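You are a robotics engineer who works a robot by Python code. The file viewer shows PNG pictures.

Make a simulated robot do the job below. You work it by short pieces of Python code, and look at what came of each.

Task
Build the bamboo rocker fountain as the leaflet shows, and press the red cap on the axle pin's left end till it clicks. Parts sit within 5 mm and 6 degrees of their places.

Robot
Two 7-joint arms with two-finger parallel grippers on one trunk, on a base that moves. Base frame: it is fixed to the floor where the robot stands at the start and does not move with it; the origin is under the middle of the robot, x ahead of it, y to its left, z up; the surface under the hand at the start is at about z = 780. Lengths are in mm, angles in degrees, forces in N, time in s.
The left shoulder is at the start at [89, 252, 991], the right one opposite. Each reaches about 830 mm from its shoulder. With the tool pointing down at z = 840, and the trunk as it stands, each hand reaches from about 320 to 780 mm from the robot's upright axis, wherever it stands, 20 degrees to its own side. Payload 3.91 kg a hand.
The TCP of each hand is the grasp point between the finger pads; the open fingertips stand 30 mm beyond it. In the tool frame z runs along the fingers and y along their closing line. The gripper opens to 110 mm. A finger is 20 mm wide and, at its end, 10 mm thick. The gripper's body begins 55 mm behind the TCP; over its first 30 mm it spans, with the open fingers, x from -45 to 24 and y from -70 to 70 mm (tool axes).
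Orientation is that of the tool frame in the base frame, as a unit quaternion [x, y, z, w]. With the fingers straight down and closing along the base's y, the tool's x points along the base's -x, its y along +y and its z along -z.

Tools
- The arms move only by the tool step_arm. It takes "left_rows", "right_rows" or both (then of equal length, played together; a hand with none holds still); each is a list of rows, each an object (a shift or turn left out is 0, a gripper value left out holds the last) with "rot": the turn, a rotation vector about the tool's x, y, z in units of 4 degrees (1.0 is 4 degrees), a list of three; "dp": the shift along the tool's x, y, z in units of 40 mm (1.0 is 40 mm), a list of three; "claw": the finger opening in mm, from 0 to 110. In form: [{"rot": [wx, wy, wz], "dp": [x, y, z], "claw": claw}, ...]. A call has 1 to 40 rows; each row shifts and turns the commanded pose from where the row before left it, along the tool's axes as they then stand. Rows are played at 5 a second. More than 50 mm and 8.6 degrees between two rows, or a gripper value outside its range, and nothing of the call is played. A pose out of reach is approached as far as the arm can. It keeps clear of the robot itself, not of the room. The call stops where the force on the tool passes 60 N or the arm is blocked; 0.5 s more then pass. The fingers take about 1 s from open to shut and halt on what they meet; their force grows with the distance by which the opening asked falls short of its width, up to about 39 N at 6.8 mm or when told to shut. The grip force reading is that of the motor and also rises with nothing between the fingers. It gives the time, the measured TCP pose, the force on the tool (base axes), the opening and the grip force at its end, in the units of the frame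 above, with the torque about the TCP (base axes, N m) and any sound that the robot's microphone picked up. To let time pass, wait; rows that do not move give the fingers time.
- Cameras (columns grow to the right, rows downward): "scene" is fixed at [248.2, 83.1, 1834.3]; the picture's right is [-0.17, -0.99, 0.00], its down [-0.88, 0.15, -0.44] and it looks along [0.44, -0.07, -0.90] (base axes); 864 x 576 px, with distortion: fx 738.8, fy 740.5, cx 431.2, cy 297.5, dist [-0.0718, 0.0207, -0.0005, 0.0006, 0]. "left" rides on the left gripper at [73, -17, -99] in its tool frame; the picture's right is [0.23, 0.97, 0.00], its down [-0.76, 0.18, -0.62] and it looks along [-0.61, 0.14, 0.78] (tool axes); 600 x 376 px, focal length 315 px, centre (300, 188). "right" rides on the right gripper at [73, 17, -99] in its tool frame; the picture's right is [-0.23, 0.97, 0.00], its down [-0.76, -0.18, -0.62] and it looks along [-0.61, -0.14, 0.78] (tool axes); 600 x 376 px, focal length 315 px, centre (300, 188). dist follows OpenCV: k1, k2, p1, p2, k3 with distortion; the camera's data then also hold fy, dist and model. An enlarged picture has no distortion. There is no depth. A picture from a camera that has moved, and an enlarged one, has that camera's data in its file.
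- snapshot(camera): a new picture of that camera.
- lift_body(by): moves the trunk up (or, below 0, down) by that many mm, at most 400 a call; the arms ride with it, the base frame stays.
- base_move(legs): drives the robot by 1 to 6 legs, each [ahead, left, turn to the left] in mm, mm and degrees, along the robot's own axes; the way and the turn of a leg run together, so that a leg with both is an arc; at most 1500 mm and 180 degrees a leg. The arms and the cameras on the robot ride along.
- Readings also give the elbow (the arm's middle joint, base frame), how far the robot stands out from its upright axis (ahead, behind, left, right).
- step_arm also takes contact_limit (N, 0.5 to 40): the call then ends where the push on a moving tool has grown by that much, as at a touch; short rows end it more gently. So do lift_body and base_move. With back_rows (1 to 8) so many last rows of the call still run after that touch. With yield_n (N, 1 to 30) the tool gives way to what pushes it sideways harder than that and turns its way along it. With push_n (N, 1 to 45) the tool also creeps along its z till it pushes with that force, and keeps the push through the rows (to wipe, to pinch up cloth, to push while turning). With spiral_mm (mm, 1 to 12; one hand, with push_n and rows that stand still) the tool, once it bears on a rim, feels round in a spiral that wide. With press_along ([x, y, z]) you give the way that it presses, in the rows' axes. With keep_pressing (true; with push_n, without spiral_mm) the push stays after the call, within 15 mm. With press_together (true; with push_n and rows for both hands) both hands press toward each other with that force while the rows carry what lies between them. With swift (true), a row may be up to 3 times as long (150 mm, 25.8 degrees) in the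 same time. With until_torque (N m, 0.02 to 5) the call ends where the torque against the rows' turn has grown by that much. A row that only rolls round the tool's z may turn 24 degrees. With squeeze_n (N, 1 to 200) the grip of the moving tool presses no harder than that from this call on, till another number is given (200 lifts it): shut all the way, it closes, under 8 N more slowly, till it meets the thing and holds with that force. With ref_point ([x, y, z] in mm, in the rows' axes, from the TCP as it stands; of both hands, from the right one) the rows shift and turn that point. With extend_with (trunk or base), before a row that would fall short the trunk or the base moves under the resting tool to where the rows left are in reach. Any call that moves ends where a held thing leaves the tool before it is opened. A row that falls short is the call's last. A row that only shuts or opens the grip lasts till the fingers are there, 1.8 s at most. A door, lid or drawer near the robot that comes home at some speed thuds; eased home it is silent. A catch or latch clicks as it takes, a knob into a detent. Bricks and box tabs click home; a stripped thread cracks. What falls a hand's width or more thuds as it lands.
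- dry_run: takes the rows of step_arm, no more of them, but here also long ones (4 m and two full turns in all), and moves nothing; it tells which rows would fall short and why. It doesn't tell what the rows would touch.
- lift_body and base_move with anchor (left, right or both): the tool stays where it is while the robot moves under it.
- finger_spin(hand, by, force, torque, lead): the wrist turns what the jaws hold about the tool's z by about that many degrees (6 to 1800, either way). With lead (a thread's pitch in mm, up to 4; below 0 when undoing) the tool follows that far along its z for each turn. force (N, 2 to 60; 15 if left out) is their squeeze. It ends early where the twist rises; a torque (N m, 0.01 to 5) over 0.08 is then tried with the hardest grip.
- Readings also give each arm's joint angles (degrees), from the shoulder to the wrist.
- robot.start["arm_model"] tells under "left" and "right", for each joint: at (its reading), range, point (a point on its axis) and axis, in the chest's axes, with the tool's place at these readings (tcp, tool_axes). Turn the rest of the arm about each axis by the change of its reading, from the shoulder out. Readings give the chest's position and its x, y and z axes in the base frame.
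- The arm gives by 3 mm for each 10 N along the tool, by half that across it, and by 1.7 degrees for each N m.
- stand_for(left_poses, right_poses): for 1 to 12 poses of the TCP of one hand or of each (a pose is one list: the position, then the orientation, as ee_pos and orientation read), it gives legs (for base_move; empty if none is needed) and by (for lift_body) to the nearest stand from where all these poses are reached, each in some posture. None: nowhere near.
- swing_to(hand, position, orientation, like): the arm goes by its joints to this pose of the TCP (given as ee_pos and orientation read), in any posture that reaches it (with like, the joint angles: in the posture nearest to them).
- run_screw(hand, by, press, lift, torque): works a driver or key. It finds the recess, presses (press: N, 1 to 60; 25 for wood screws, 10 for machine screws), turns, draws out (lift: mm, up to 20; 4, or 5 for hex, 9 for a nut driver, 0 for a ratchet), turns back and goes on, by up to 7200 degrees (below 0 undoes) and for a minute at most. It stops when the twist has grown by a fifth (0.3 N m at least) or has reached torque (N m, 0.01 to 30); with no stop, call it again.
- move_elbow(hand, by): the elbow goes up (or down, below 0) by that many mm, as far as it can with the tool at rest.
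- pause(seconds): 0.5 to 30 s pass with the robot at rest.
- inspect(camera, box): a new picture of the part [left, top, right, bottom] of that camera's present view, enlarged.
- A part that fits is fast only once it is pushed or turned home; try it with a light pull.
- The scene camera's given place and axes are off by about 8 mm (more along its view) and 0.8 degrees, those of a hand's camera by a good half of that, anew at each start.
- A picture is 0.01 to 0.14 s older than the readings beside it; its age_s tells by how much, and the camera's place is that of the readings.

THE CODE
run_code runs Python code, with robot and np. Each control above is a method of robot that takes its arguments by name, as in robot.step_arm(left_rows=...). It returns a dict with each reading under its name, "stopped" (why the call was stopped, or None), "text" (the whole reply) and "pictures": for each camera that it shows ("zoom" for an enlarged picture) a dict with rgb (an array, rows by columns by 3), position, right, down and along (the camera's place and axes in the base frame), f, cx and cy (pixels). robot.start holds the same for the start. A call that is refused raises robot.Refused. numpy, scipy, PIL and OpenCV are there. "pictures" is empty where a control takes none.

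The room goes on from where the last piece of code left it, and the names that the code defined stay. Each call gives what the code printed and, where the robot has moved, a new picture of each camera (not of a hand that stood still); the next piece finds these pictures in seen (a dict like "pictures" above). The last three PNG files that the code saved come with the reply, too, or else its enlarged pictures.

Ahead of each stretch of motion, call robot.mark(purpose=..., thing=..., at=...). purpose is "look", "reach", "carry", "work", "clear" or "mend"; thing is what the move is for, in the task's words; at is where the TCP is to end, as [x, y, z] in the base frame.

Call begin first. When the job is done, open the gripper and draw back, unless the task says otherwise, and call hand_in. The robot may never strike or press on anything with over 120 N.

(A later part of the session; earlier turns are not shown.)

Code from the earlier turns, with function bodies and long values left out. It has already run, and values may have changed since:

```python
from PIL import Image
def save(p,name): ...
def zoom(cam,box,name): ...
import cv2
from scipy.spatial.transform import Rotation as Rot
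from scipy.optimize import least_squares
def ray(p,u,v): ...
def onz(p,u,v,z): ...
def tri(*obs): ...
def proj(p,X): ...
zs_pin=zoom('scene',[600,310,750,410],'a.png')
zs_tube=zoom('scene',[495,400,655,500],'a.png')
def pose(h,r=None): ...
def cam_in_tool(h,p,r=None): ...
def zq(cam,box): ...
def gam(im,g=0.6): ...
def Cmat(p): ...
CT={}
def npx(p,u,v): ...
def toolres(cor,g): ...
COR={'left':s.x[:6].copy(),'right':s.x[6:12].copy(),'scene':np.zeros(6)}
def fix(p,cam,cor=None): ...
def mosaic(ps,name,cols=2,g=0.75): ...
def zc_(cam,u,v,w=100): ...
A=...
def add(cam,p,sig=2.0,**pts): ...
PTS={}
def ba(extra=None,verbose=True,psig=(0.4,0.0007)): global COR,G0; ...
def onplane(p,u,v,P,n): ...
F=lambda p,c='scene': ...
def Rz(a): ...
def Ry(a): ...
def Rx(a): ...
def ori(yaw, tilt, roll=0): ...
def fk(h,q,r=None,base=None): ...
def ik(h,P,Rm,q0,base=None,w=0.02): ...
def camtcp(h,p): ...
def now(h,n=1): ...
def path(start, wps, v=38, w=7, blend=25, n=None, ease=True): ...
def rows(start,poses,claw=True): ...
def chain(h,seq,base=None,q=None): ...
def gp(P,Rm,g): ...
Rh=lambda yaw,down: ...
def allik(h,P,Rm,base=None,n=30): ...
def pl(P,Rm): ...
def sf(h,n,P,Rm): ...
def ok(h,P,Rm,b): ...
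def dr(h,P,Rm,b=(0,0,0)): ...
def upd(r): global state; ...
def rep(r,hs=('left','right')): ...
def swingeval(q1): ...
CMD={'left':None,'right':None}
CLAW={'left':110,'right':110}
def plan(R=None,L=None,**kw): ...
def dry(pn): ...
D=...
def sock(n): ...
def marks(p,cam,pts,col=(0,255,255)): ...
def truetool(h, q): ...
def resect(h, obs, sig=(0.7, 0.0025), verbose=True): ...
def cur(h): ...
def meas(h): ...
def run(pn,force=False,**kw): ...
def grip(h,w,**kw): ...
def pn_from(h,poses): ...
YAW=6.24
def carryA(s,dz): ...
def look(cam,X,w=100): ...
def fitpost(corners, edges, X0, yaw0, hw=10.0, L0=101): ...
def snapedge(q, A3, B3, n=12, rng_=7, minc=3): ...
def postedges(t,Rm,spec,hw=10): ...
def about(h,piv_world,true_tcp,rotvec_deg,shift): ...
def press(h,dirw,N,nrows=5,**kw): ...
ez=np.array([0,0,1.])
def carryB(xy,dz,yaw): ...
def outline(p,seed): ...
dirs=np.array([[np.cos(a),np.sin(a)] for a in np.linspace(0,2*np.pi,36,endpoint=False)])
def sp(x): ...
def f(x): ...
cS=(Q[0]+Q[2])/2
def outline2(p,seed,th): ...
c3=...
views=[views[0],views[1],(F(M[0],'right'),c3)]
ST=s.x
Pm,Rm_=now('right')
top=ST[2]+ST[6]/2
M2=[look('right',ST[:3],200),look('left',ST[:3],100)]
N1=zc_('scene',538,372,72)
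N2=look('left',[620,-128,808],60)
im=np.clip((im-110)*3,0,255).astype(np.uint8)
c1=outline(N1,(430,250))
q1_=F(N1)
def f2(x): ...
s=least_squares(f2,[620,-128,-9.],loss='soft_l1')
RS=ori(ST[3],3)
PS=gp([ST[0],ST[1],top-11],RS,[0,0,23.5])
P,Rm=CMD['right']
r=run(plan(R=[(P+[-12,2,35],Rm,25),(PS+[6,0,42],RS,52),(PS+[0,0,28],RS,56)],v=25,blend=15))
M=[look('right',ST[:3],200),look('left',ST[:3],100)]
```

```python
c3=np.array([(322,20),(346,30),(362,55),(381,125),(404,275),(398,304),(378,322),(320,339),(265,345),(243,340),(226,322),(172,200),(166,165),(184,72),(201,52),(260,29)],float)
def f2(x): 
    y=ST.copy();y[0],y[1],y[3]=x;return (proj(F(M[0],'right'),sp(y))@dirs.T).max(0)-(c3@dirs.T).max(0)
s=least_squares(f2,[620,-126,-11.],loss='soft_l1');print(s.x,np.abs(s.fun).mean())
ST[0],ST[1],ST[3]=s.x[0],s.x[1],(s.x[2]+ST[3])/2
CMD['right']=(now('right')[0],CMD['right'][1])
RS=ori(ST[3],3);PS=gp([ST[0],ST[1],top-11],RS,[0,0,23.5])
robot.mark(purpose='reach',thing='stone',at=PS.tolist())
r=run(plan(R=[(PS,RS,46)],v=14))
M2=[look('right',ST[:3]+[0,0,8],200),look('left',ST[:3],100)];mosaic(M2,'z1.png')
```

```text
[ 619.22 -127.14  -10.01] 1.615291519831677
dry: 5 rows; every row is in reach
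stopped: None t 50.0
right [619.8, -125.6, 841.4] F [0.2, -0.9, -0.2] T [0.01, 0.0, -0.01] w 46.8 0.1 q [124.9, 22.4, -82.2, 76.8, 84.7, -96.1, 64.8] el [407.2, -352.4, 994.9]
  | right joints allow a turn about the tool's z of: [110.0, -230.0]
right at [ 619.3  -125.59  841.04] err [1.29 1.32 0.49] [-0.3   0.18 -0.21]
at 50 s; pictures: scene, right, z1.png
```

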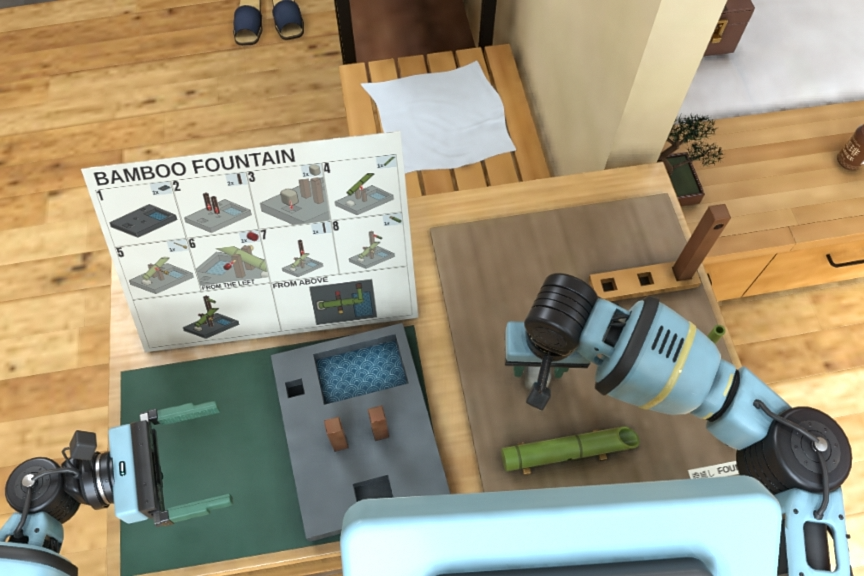

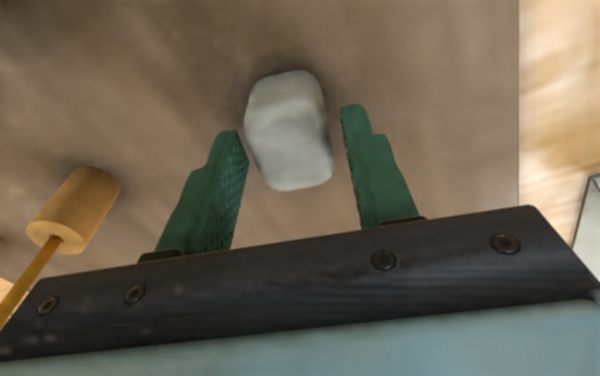

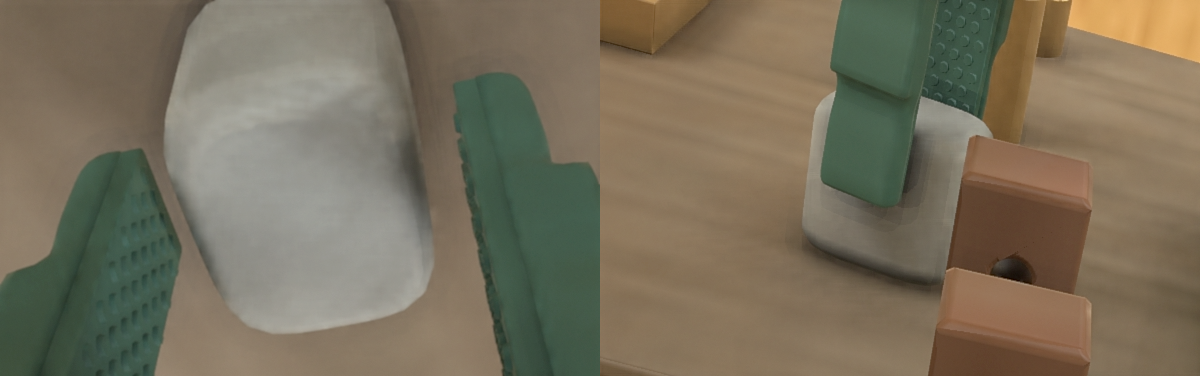

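```python
r=grip('right',28,squeeze_n=15)
M3=[look('right',ST[:3]+[0,0,8],200),look('left',ST[:3],100)];mosaic(M3,'z1.png')
```

```text
stopped: None t 51.3
right [619.8, -125.5, 841.4] F [0.2, -0.5, -0.1] T [0.01, 0.02, -0.01] w 34.1 15.3 q [124.9, 22.5, -82.1, 76.8, 84.7, -96.1, 64.3] el [407.2, -352.4, 994.9]
  | right joints allow a turn about the tool's z of: [110.0, -230.0]
at 51 s; pictures: scene, right, z1.png
```

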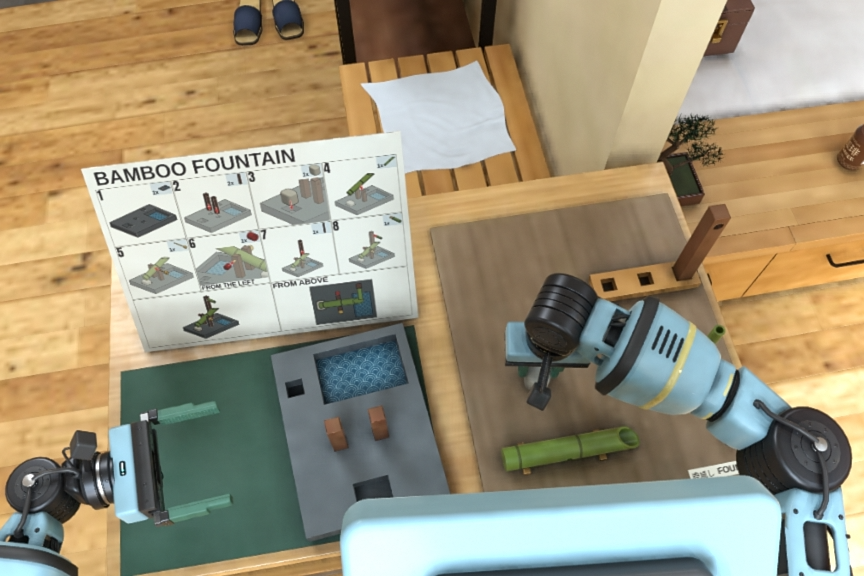

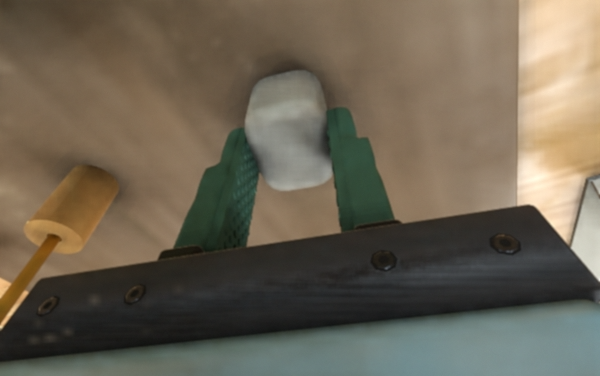

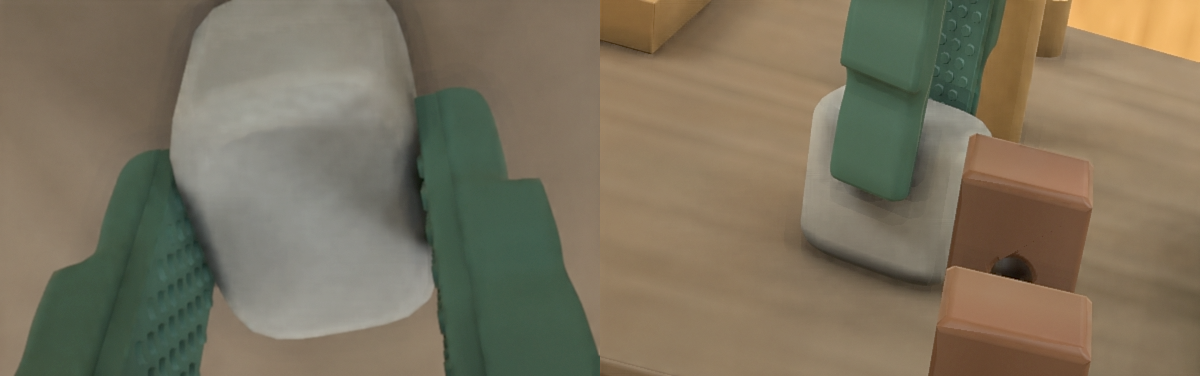

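```python
P0S,R0S=now('right');stC=ST[:3].copy();stC[:2]+=(R0S[:,1]*((P0S-stC)@R0S[:,1]))[:2]
CMD['right']=(P0S,Rot.from_matrix([CMD['right'][1],R0S]).mean().as_matrix());R0S=CMD['right'][1]
yawS=np.degrees(np.arctan2(-R0S[0,1],R0S[1,1]));print(stC,yawS)
def carryS(xy,dz,yaw):
    Q=Rz(yaw);return np.array([xy[0],xy[1],stC[2]+dz])+Q@(P0S-stC),Q@R0S
dy=YAW+90-yawS
robot.mark(purpose='carry',thing='stone',at=carryS(cS,2,dy)[0].tolist())
pn=plan(R=[carryS(stC,35,0),carryS([590,-90],60,15),carryS([500,40],62,80),carryS(cS,52,dy),carryS(cS,30,dy)],blend=18)
r=run(pn)
M=[look('right',cS+[0,0,15],200),look('left',cS+[0,0,15],130)];mosaic(M,'z1.png')
```

```text
[ 619.5  -125.65  808.25] -10.634625681858335
dry: 20 rows; every row is in reach
stopped: None t 55.7
right [482.6, 131.3, 869.7] F [0.2, -0.2, -2.7] T [-0.03, -0.03, 0.0] w 34.0 14.5 q [127.9, -8.4, -79.5, 74.4, 88.8, -97.3, -13.5] el [411.5, -173.3, 1005.2]
  | right joints allow a turn about the tool's z of: [180.0, -150.0]
right at [482.37 131.46 869.17] err [-0.32  1.96 -3.36] [ 0.07 -0.45  0.06]
at 56 s; pictures: scene, right, z1.png
```

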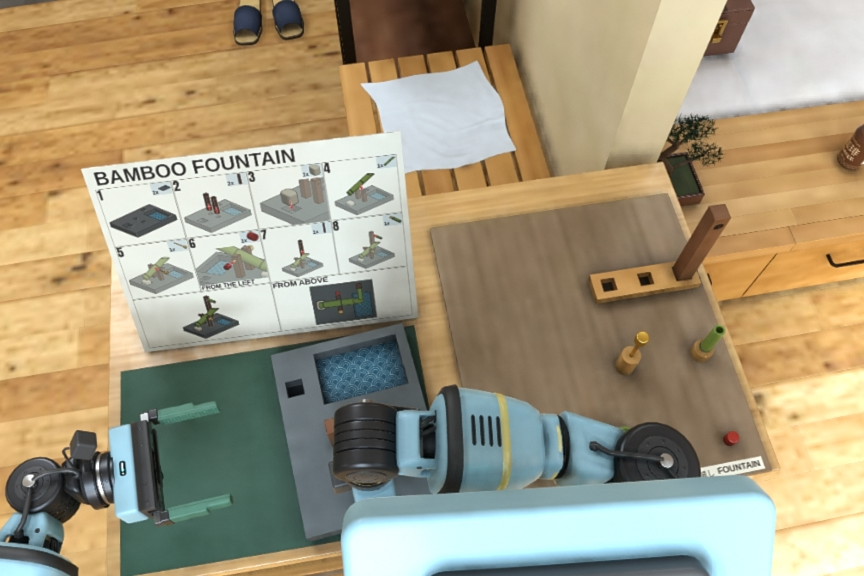

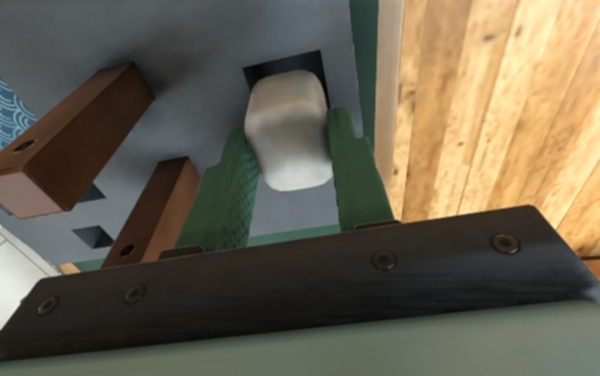

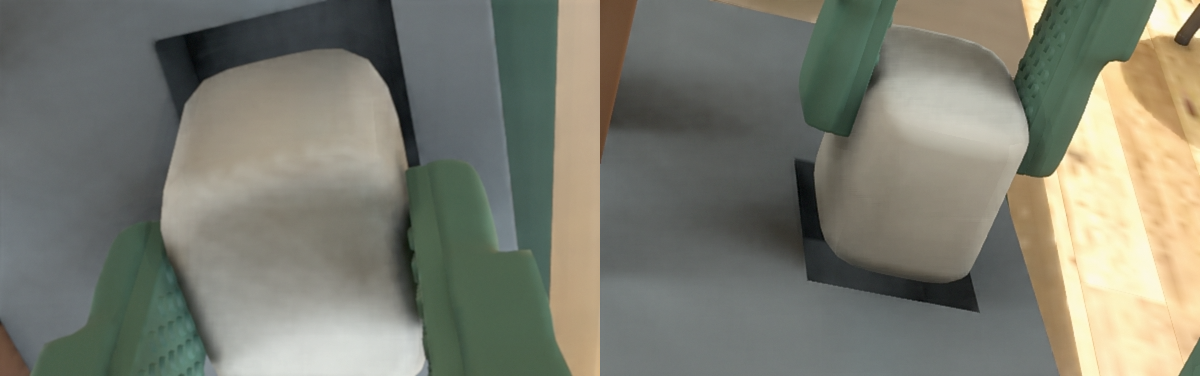

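```python
adL,_=resect('left',[(M[1],(379,312),'stnl'),(M[1],(207,280),'stfl'),(M[1],(195,158),'stfr')])
adR,(Pt,Rt)=resect('right',[(M[0],(155,41),'stfr')],sig=(0.8,0.002))
cl=np.array([(215,180),(220,232),(240,260),(280,273),(340,282),(365,276),(372,265),(415,180),(428,140),(420,90),(400,60),(370,43),(310,27),(290,27),(222,140)],float)
cr=np.array([(342,49),(368,62),(386,92),(403,150),(162,215),(165,190),(185,103),(203,82),(262,59)],float)
ang=np.degrees(np.arctan2(dirs[:,1],dirs[:,0]))%360
mL=(ang<=180)|(ang>=270);mR=(ang>=180)&(ang<=340)
def f2(x):
    y=ST.copy();y[:4]=x
    return np.r_[((proj(adL(M[1]),sp(y))@dirs.T).max(0)-(cl@dirs.T).max(0))[mL],((proj(adR(M[0]),sp(y))@dirs.T).max(0)-(cr@dirs.T).max(0))[mR],(x[3]-96.2)*5]
s=least_squares(f2,[cS[0],cS[1],835,96.],loss='soft_l1');print(s.x,np.abs(s.fun).mean(),s.x[:3]-cS)
kin=Pt+Rt@R0S.T@(stC-P0S);print('by the hand',kin-cS)
off=((s.x[:3]+kin)/2-cS);off[2]=0
assert np.abs(off).max()<4
P1,R1=CMD['right'];P1=P1-off
ps=[(P1+[0,0,-z],R1,28) for z in (1.5,5,10,15,20,24,27,30)]
z0=meas('right')[0][2]
r=run(pn_from('right',ps),contact_limit=4)
print('went down',z0-meas('right')[0][2])
M=[look('right',cS+[0,0,5],200),look('left',cS+[0,0,15],130)];mosaic(M,'z1.png')
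```

```text
resect [-0.1   0.91  0.13] [-0.22 -0.04  0.02] res px [-0.5  0.4  1.1  0.9 -0.8  0.3]
resect [-0.71 -0.66 -0.38] [ 0.04 -0.04 -0.01] res px [-0.7 -0.7]
[483.02 133.09 833.03  96.21] 2.524389092543191 [ 0.24  2.85 22.79]
by the hand [ 0.46  1.22 23.93]
dry: 8 rows; every row is in reach
stopped: stopped in row 8 (right hand): the force on the tool changed by as much as was asked; the commanded pose now lies on the row's line, as far along as the tool got t 58.0
right [481.9, 128.5, 844.6] F [0.2, 0.6, 0.8] T [0.0, 0.01, 0.03] w 34.0 15.0 q [125.1, -7.4, -81.5, 76.0, 87.0, -95.1, -13.2] el [415.9, -181.1, 993.4]
  | right joints allow a turn about the tool's z of: [180.0, -150.0]
  | stopped in row 8 (right hand): the force on the tool changed by as much as was asked; the commanded pose now lies on the row's line, as far along as the tool got
right at [482.6  128.38 844.44] err [0.25 0.92 1.91] [ 0.09 -0.46  0.02]
went down 24.729062821108414
at 58 s; pictures: scene, right, z1.png
```

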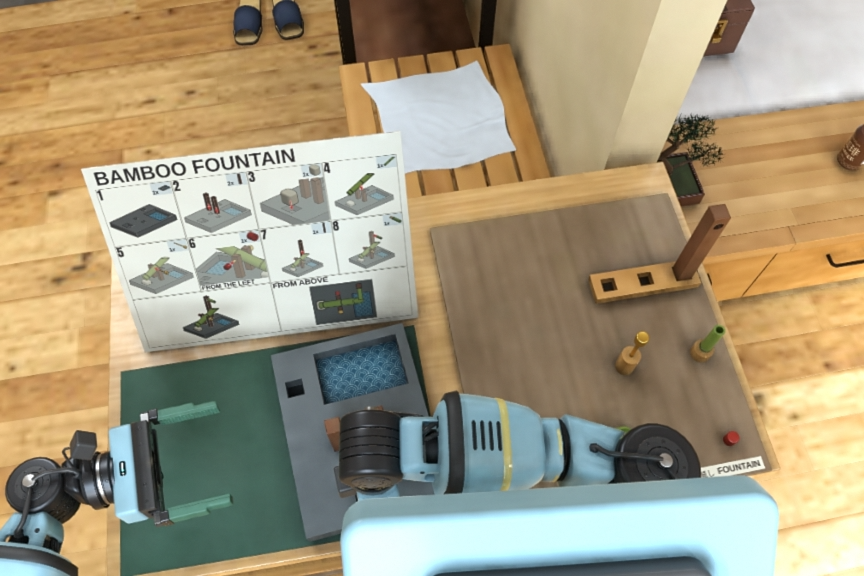

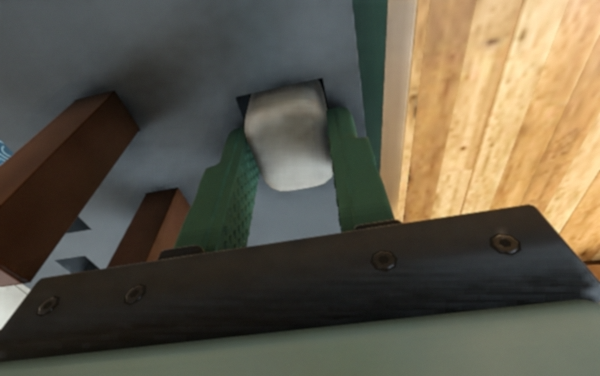

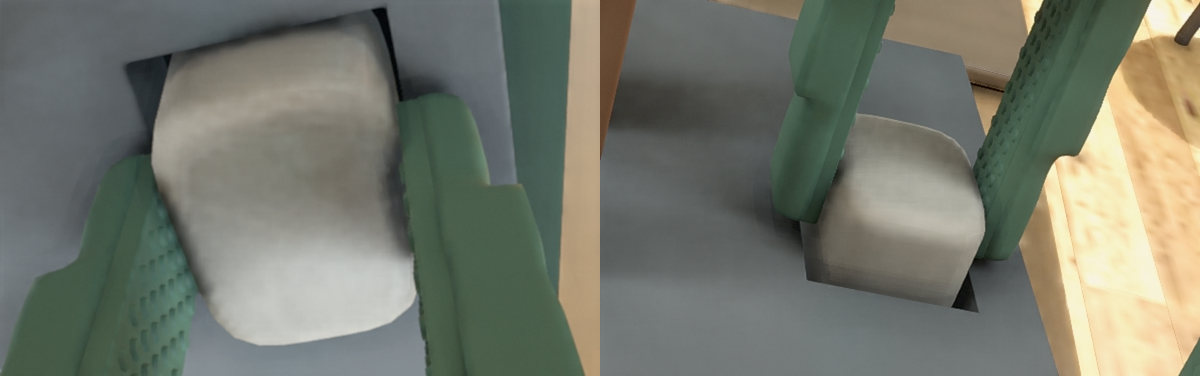

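```python
pt=F(zs_tube)
def raydist(q,uv,c,a):
    o,d=ray(q,*uv);n=np.cross(d,a);n/=np.linalg.norm(n);return (o-c)@n
def circ(c,a,R,n=90):
    a=a/np.linalg.norm(a);u=np.cross(a,[0.3,0.2,1] if abs(a[2])<0.8 else [1,0,0]);u/=np.linalg.norm(u);v=np.cross(a,u);t=np.linspace(0,2*np.pi,n)
    return c+R*(np.cos(t)[:,None]*u+np.sin(t)[:,None]*v)
def polyd(Q,uv):
    A_,B_=Q[:-1],Q[1:];d=B_-A_;t=np.clip(((np.array(uv)-A_)*d).sum(1)/(d*d).sum(1),0,1);return np.linalg.norm(A_+t[:,None]*d-uv,axis=1).min()
def f(x):
    c=x[:3];a=np.array([np.sin(np.radians(x[3])),-np.cos(np.radians(x[3])),0]);R=x[4];r=[]
    for uv in [(70,268),(300,227),(620,171),(100,391),(300,354),(660,292)]: r.append((abs(raydist(pt,uv,c,a))-R)*4)
    Q=proj(pt,circ(c,a,R))
    for uv in [(34,280),(44,345),(60,398),(56,335)]: r.append(polyd(Q,uv)/2)
    Q=proj(F(D[4],'left'),circ(c,a,R))
    for uv in [(238,310),(335,310),(286,264),(288,357)]: r.append(polyd(Q,uv)/1.5)
    r.append(np.linalg.norm(np.cross(PTS['mouth']-c,a))/1.5)
    return r
s=least_squares(f,[502,-52,804,1,16.]);print(s.x,s.fun)
TC=s.x[:3].copy();TA=np.array([np.sin(np.radians(s.x[3])),-np.cos(np.radians(s.x[3])),0]);TR=s.x[4];tyaw=s.x[3]
def oncyl(q,uv,c,a,R):
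    o,d=ray(q,*uv);o2=o-c;o2=o2-a*(o2@a);d2=d-a*(d@a);A_=d2@d2;B_=o2@d2;C_=o2@o2-R*R;t=(-B_-np.sqrt(max(B_*B_-A_*C_,0)))/A_;return o+t*d
for n,uv in dict(hole=(400,335),h0=(388,338),h1=(412,333),ring=(456,265),ring0=(132,325),mouth0=(656,210)).items():
    X=oncyl(pt,uv,TC,TA,TR)-TC;print(n,round(X@TA,1),X-TA*(X@TA))
for uv in [(172,398),(580,324),(140,251),(540,182)]: print('cradle',(onz(pt,*uv,797)-TC)@TA)
# pin
qp=F(A[1],'right');ax=np.array([PTS['pin'][0],PTS['pin'][1],0]);print(PTS['pin'],PTS['pinh'])
qs=F(zs_pin)
for z in (878,880,882): print(z,[round(polyd(proj(qp,circ(ax+[0,0,z],ez,9)),uv),1) for uv in [(308,209),(274,243)]],[round(polyd(proj(qs,circ(ax+[0,0,z],ez,9)),uv),1) for uv in [(228,213),(194,178)]])
```

```text
[502.48 -53.22 803.61   1.13  15.92] [-0.54  0.31  0.46  0.6  -0.94  0.84  0.3   0.95  0.33  0.72  0.19  0.5   0.44  0.88  0.29]
hole 89.4 [-15.9   -0.31   0.77]
h0 86.4 [-15.92  -0.31  -0.16]
h1 92.6 [-15.91  -0.31   0.65]
ring 104.8 [-4.01 -0.08 15.41]
ring0 19.3 [-4.72 -0.09 15.21]
mouth0 159.5 [ 0.92  0.02 15.9 ]
cradle 28.805325007103587
cradle 138.12899569223748
cradle 29.468131618487842
cradle 138.22551174309532
[ 615.87 -260.85  894.83] [ 615.63 -260.81  831.33]
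878 [np.float64(3.7), np.float64(5.9)] [np.float64(4.8), np.float64(4.5)]
880 [np.float64(0.8), np.float64(3.9)] [np.float64(1.4), np.float64(2.5)]
882 [np.float64(5.4), np.float64(1.3)] [np.float64(2.1), np.float64(0.2)]
at 58 s; pictures: none, as the robot has not moved
```

```python
ALPHA=15
RT=ori(-90+tyaw,ALPHA,180);gT=TC+TA*51;PT=gp(gT,RT,[0,0,21]);preT=PT-RT[:,2]*20+[0,0,45]
pinax=np.array([615.8,-260.8,0]);RP_=ori(15,10);PP=gp(pinax+[0,0,887],RP_,[0,0,21]);preP=PP+[0,0,40]
P,Rm=CMD['right']
robot.mark(purpose='clear',thing='stone',at=(P+[0,0,60]).tolist())
r=grip('right',46,squeeze_n=200)
CMD['left']=meas('left');Pl,Rl=CMD['left']
WR=[(P+[0,0,45],Rm),(P+[15,-90,110],ori(75,5),42),(preP+[-25,50,25],ori(22,9),38),(preP,RP_,36)]
WL=[(Pl+[-10,-25,60],ori(-85,70,180),100),([510,180,1000],ori(-87,40,180),80),(preT+[0,50,45],RT,60),(preT,RT,56)]
pn=plan(R=WR,L=WL,blend=20,v=40)
dry(pn)
dry(plan(R=WR,L=WL+[(PT,RT)],blend=20,v=40))
chain('left',[('t',PT,RT)])
```

```text
stopped: None t 58.5
right [482.0, 128.5, 844.6] F [0.0, -0.5, -0.6] T [0.05, -0.02, 0.01] w 46.0 0.1 q [125.1, -7.4, -81.5, 76.0, 87.0, -95.1, -13.2] el [415.9, -181.1, 993.4]
  | right joints allow a turn about the tool's z of: [180.0, -150.0]
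dry: 17 rows; every row is in reach
dry: 19 rows; every row is in reach
left t [ 142.    2. -108.   85.  -69.   60.  -12.] err 0.0 elbow [ 412.  237. 1078.]
at 59 s; pictures: scene, right
```

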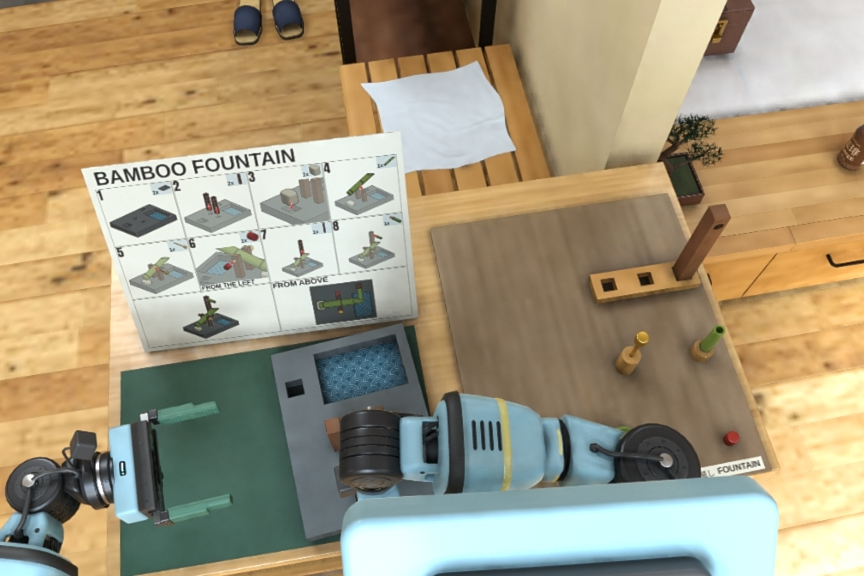

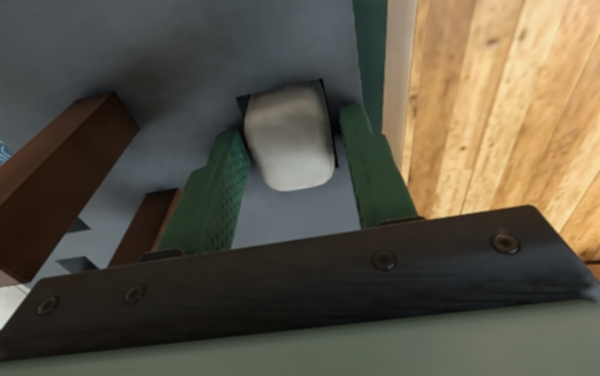

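```python
a=path(cur('right'),WR,blend=20,v=40,n=17);b=path(cur('left'),WL,blend=20,v=40,n=17)
sep=[round(float(np.linalg.norm(x[0]-y[0]))) for x,y in zip(a,b)];print(sep)
assert min(sep)>160
robot.mark(purpose='reach',thing='bamboo tube',at=PT.tolist())
r=run(pn)
T1=[look('left',TC+TA*80,150),look('left',TC+TA*15,150),look('right',pinax+[0,0,880],100),look('right',pinax+[0,0,825],100)];mosaic(T1,'z1.png')
```

```text
[222, 214, 215, 224, 217, 213, 213, 214, 207, 200, 195, 192, 190, 192, 200, 207, 209]
dry: 17 rows; every row is in reach
stopped: None t 62.7
right [614.3, -261.0, 947.8] F [-0.2, 0.3, -0.1] T [0.01, -0.03, 0.02] w 36.5 0.0 q [132.3, 41.6, -76.5, 84.5, 88.7, -99.7, 27.8] el [351.9, -452.5, 1037.4]
left [502.9, -95.0, 886.9] F [-0.6, 0.2, -0.9] T [0.0, 0.02, -0.02] w 56.1 0.1 q [140.7, 4.6, -97.0, 84.2, -71.5, 71.3, -11.3] el [409.2, 249.6, 1082.1]
  | left joints allow a turn about the tool's z of: [160.0, -200.0]
  | right joints allow a turn about the tool's z of: [140.0, -200.0]
right at [ 614.32 -261.77  947.94] err [ 2.04 -0.02  0.26] [-0.21  0.35  0.08]
left at [503.1  -95.51 886.34] err [-0.17 -1.91 -1.87] [-0.02  0.13 -0.01]
at 63 s; pictures: scene, right, left, z1.png
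```

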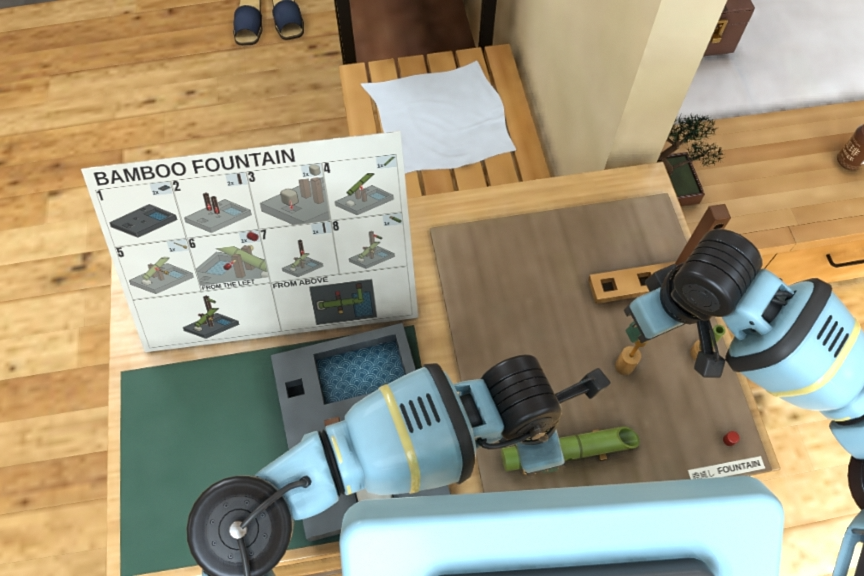

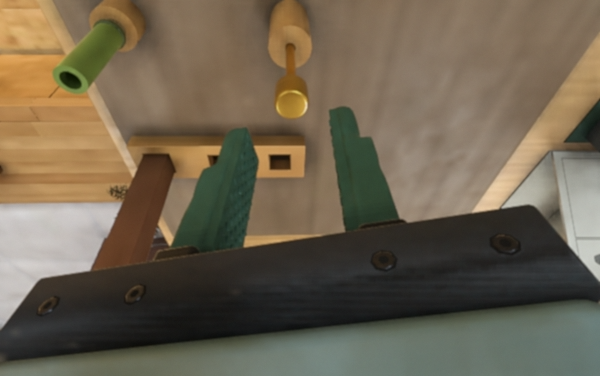

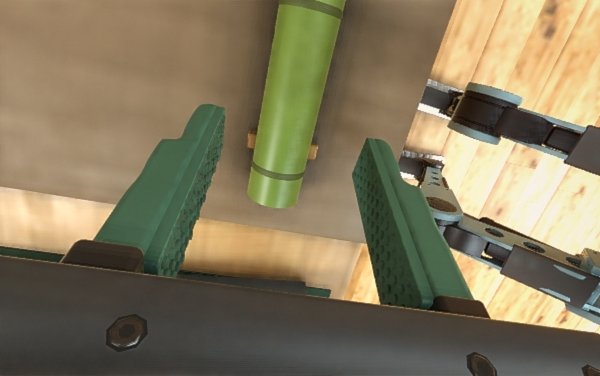

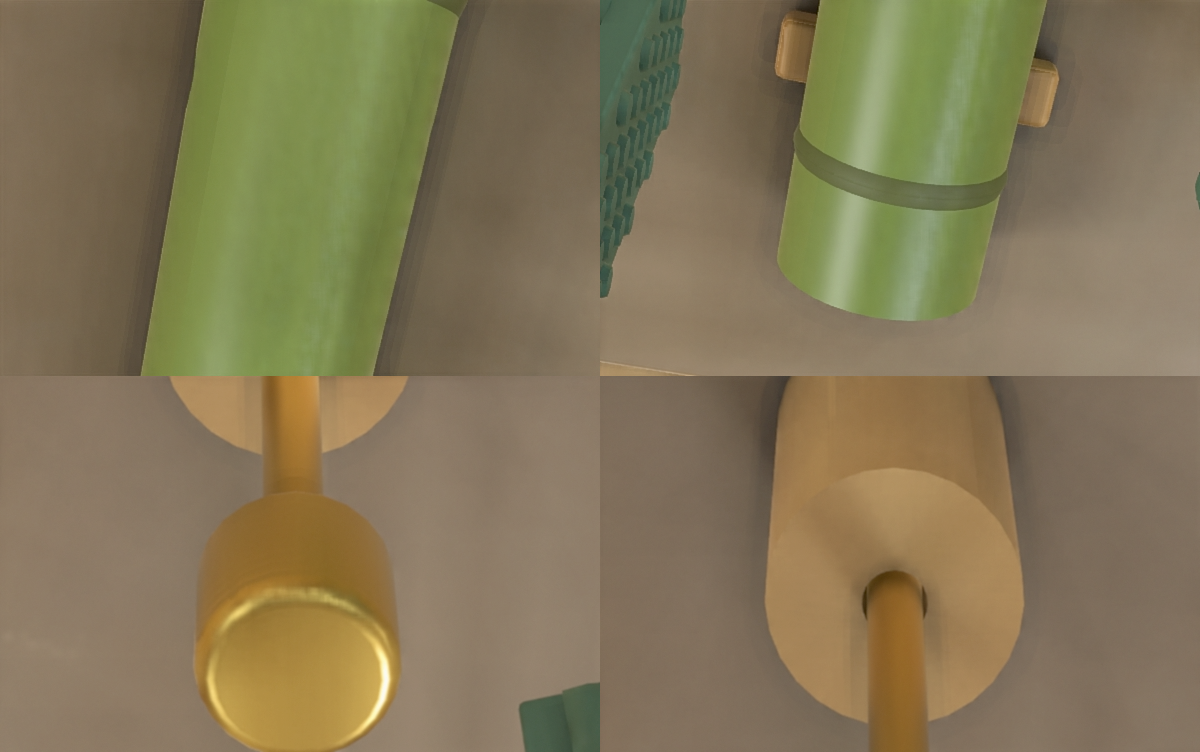

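```python
q0_,q1_=F(T1[0],'left'),F(T1[1],'left')
def f(x):
    c=x[:3];a=np.array([np.sin(np.radians(x[3])),-np.cos(np.radians(x[3])),0]);r=[]
    for uv in [(204,5),(173,190),(142,370),(456,25),(417,190),(374,370)]: r.append((abs(raydist(q0_,uv,c,a))-16)*6)
    for uv in [(216,20),(181,240),(442,20),(378,280)]: r.append((abs(raydist(q1_,uv,c,a))-16)*6)
    Q=proj(q1_,circ(c,a,16))
    for uv in [(305,320),(220,301),(365,310)]: r.append(polyd(Q,uv)/2)
    return np.r_[r,(x[2]-803.6)/0.7]
s=least_squares(f,[502.5,-53.2,803.6,1.1]);print(s.x,s.fun)
TC2=s.x[:3].copy();ty2=s.x[3];TA2=np.array([np.sin(np.radians(ty2)),-np.cos(np.radians(ty2)),0])
print('notches',(oncyl(q0_,(195,70),TC2,TA2,16)-TC2)@TA2,(oncyl(q0_,(432,130),TC2,TA2,16)-TC2)@TA2)
add('right',T1[2],3,pin=(298,297));add('right',T1[3],3,pinh=(295,226))
print(onz(F(T1[2],'right'),298,297,895),onz(F(T1[3],'right'),295,226,831))
sd=ba(verbose=0,psig=(0.7,0.003));print(PTS['pin'],PTS['pinh'],sd['pin'])
adR,(Pt,Rt)=resect('right',[(T1[2],(298,297),'pin'),(T1[3],(295,226),'pinh')],sig=(0.7,0.003))
pinax=np.r_[(PTS['pin'][:2]+PTS['pinh'][:2])/2,0];ztop=PTS['pin'][2]
for z in (877,878,879,880,881,882): print(z,[round(polyd(proj(adR(T1[2]),circ(pinax+[0,0,z],ez,9)),uv),1) for uv in [(296,115),(230,141),(370,150)]])
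print('head dia',np.linalg.norm(onz(adR(T1[2]),194,290,893)-onz(adR(T1[2]),402,290,893)),'shaft',abs(raydist(adR(T1[3]),(267,300),pinax,ez))+abs(raydist(adR(T1[3]),(326,300),pinax,ez)))
```

```text
[502.87 -52.84 802.09   1.05] [-0.55 -0.89 -0.56 -0.88 -0.32 -0.01  0.58 -1.49 -0.32 -1.55  0.34  0.05  0.43 -2.15]
notches 91.00521962724595 90.87263293532747
[ 617.47 -261.15  895.  ] [ 617.14 -261.24  831.  ]
[ 616.18 -260.92  895.05] [ 615.92 -260.95  831.24] [0.97 0.47 1.42]
resect [ 0.15 -0.67 -0.11] [0.09 0.03 0.02] res px [-0.  -0.7  0.2  0.3]
877 [np.float64(24.5), np.float64(20.1), np.float64(15.8)]
878 [np.float64(18.9), np.float64(16.6), np.float64(13.5)]
879 [np.float64(13.2), np.float64(12.8), np.float64(10.8)]
880 [np.float64(7.5), np.float64(8.7), np.float64(7.8)]
881 [np.float64(1.7), np.float64(4.5), np.float64(4.4)]
882 [np.float64(4.1), np.float64(0.0), np.float64(0.8)]
head dia 17.973600019813944 shaft 6.020291808600608
at 63 s; pictures: none, as the robot has not moved
```

```python
TC=np.array([TC2[0],TC2[1],803.]);TA=TA2;tyaw=ty2
RT=ori(-90+tyaw,ALPHA,180);gT=TC+TA*52;PT=gp(gT,RT,[0,0,20])
PP=gp(pinax+[0,0,879.7],RP_,[0,0,30])
def half(h,Rm): return Rot.from_matrix([CMD[h][1],Rm]).mean().as_matrix()
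CMD['right']=(Pt,half('right',Rt));pl_,Rl_=now('left');CMD['left']=(pl_,half('left',Rl_))
robot.mark(purpose='reach',thing='bamboo tube',at=PT.tolist())
r=run(plan(R=[(PP,RP_,28)],L=[(PT+[0,2,22],RT,48),(PT,RT,44)],v=18))
T2=[look('left',TC+TA*80,200),look('left',TC+TA*35,200),look('right',pinax+[0,0,885],130),look('right',pinax+[0,0,835],100)];mosaic(T2,'z1.png')
```

```text
dry: 7 rows; every row is in reach
stopped: None t 64.7
right [609.3, -261.6, 908.8] F [-0.5, 0.5, -0.1] T [0.0, 0.01, -0.03] w 28.6 0.1 q [128.1, 43.6, -77.0, 88.6, 86.2, -96.1, 29.4] el [349.5, -458.6, 1021.4]
left [503.5, -96.9, 823.2] F [0.1, 0.5, 0.4] T [-0.02, -0.03, 0.03] w 44.2 0.0 q [135.3, 3.9, -100.7, 85.0, -76.6, 66.1, -10.4] el [416.7, 245.8, 1052.4]
  | left joints allow a turn about the tool's z of: [160.0, -210.0]
  | right joints allow a turn about the tool's z of: [140.0, -200.0]
right at [ 609.35 -261.84  909.02] err [-1.67  0.44 -0.22] [-0.17 -0.02  0.04]
left at [503.11 -96.89 823.68] err [-0.62  2.77  1.36] [-0.1   0.15  0.11]
at 65 s; pictures: scene, right, left, z1.png
```

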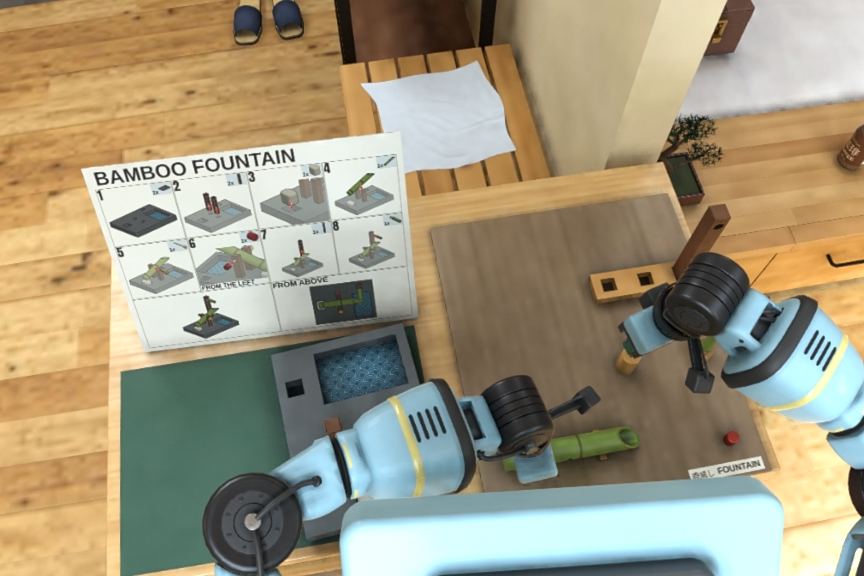

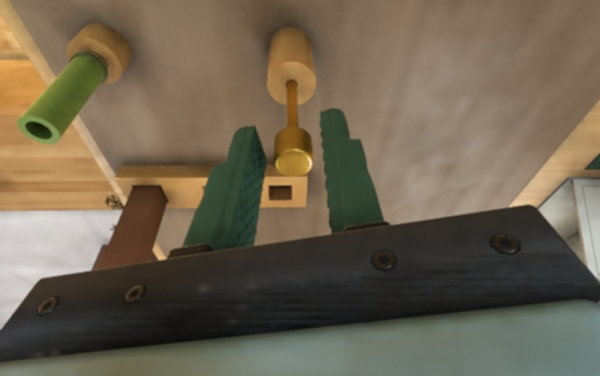

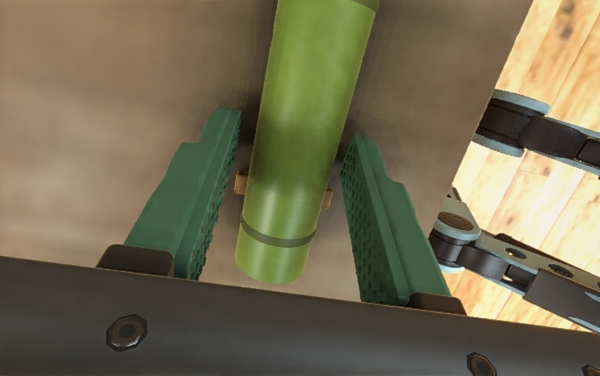

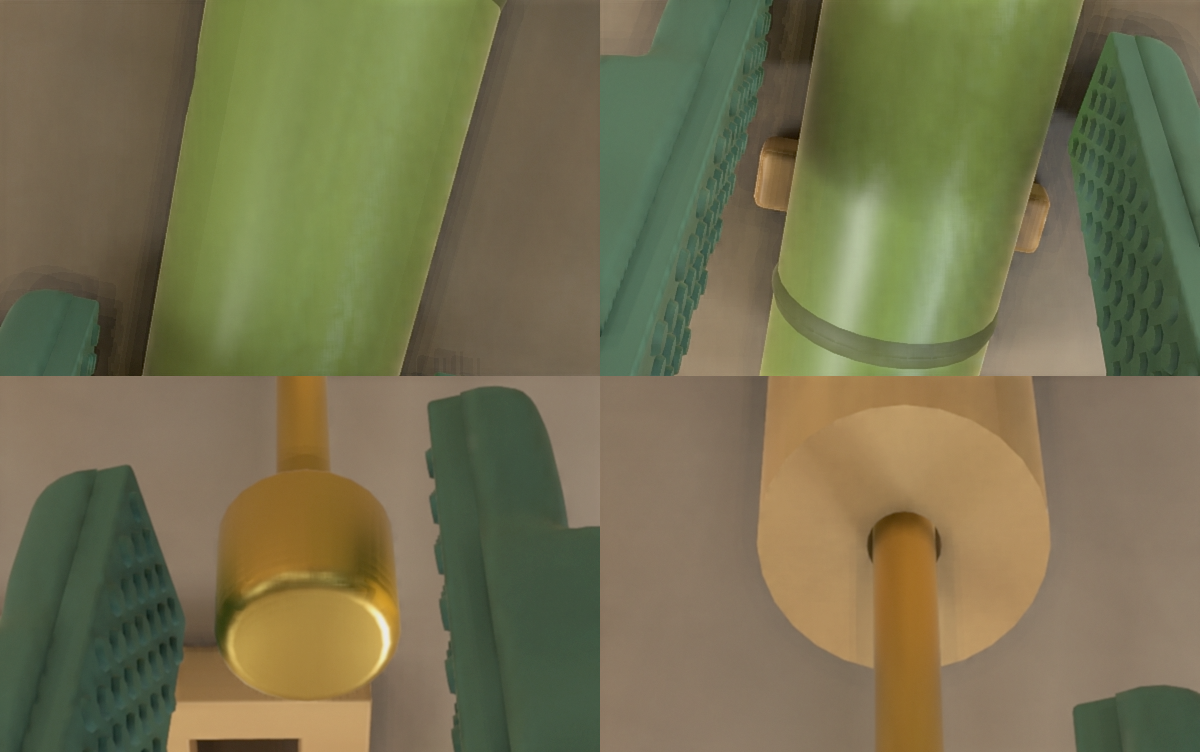

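```python
def intool(h,p):
    t,C=CT[h];c=COR[h];q=dict(p);q['position']=t+C@c[:3];q['right'],q['down'],q['along']=(C@Rot.from_rotvec(c[3:]).as_matrix()).T;return q
def silh(q,c,a,R,s0,s1,n=8,rng_=8,minc=2.5):
    # snapped outline points of a cylinder
    o=q['position']-c;o=o-a*(o@a);Dd=np.linalg.norm(o);u=o/Dd;v=np.cross(a,u);out=[]
    for sg in (1,-1):
        w=R*(u*R/Dd+sg*v*np.sqrt(1-(R/Dd)**2));out+=snapedge(q,c+w+a*s0,c+w+a*s1,n=n,rng_=rng_,minc=minc)
    return out
qa,qb=intool('left',T2[0]),intool('left',T2[1])
sa=np.sin(np.radians(ALPHA));ca=np.cos(np.radians(ALPHA))
pl_,Rl_=now('left');c0=Rl_.T@(TC-pl_);a0=Rl_.T@TA;print(c0,a0)
def fittube(obs,c0,a0,R=15.9,pr=(3,0.01)):
    u=np.array([0,1.,0]);v=np.cross(a0,u);v/=np.linalg.norm(v)
    def m(x):
        a=a0+x[2]*u+x[3]*v;a/=np.linalg.norm(a);return c0+a0*52+x[0]*u+x[1]*v-a*52,a
    def f(x):
        c,a=m(x);return np.r_[[(abs(raydist(q,uv,c,a))-R)/0.08 for q,uv in obs],x[0]/pr[0],x[1]/1.0,x[2]/0.03,x[3]/pr[1]]
    s=least_squares(f,np.zeros(4),x_scale='jac',loss='soft_l1');print('tube',s.x[:2],np.degrees(s.x[2:]),'rms',np.sqrt((s.fun[:-4]**2).mean())*0.08);return m(s.x)
obs=[(qa,uv) for uv in [(205,5),(175,190),(145,370),(495,20),(450,190),(402,370)]]+[(qb,uv) for uv in [(221,10),(183,240),(481,10),(410,280)]]
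c1_,a1_=fittube(obs,c0,a0)
obs=[(qa,uv) for uv in silh(qa,c1_,a1_,15.9,58,84)]+[(qb,uv) for uv in silh(qb,c1_,a1_,15.9,36,56)]
c1_,a1_=fittube(obs,c1_,a1_);print('grip point in tool',c1_+a1_*52,a1_)
qc,qd=intool('right',T2[2]),intool('right',T2[3])
Pt,Rt=now('right');up=Rt.T@ez
print('pin top in tool',onplane(qc,309,268,Rt.T@(pinax+[0,0,895]-Pt),up),Rt.T@(pinax+[0,0,895]-Pt),'hole',onplane(qd,304,168,Rt.T@(pinax+[0,0,831.2]-Pt),up))
```

```text
[-48.03  -1.15   8.92] [0.97 0.   0.26]
tube [ 1.39 -0.82] [-0.19  1.84] rms 0.07328736955881707
tube [-0.24 -0.05] [ 0.23 -1.29] rms 0.014943840077475862
grip point in tool [ 2.39  0.13 21.67] [0.96 0.   0.27]
pin top in tool [-5.75 -0.17 15.47] [-4.17 -0.57 15.19] hole [ 6.61  0.27 78.07]
at 65 s; pictures: none, as the robot has not moved
```

```python
r=robot.step_arm(left_rows=[{'claw':35},{'claw':28},{'claw':0}],right_rows=[{'claw':21},{'claw':14},{'claw':0}]);rep(r);CLAW.update(left=0,right=0)
T3=[zq('left',[200,0,400,125]),zq('left',[190,170,390,295]),look('right',pinax+[0,0,885],130),look('right',pinax+[0,0,835],100)];mosaic(T3,'z1.png')
```

```text
stopped: None t 66.1
left [503.3, -97.0, 823.2] F [0.2, 0.0, -0.9] T [-0.05, 0.0, -0.01] w 30.6 38.4 q [135.3, 3.9, -100.7, 85.0, -76.6, 66.1, -10.3] el [416.7, 245.8, 1052.4]
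right [609.5, -260.9, 910.2] F [-0.1, -0.2, -0.3] T [-0.04, 0.0, 0.0] w 16.4 37.3 q [128.2, 43.4, -77.0, 88.5, 86.2, -96.2, 29.4] el [348.5, -459.4, 1019.9]
  | left joints allow a turn about the tool's z of: [160.0, -210.0]
  | right joints allow a turn about the tool's z of: [140.0, -200.0]
at 66 s; pictures: scene, right, left, z1.png
```

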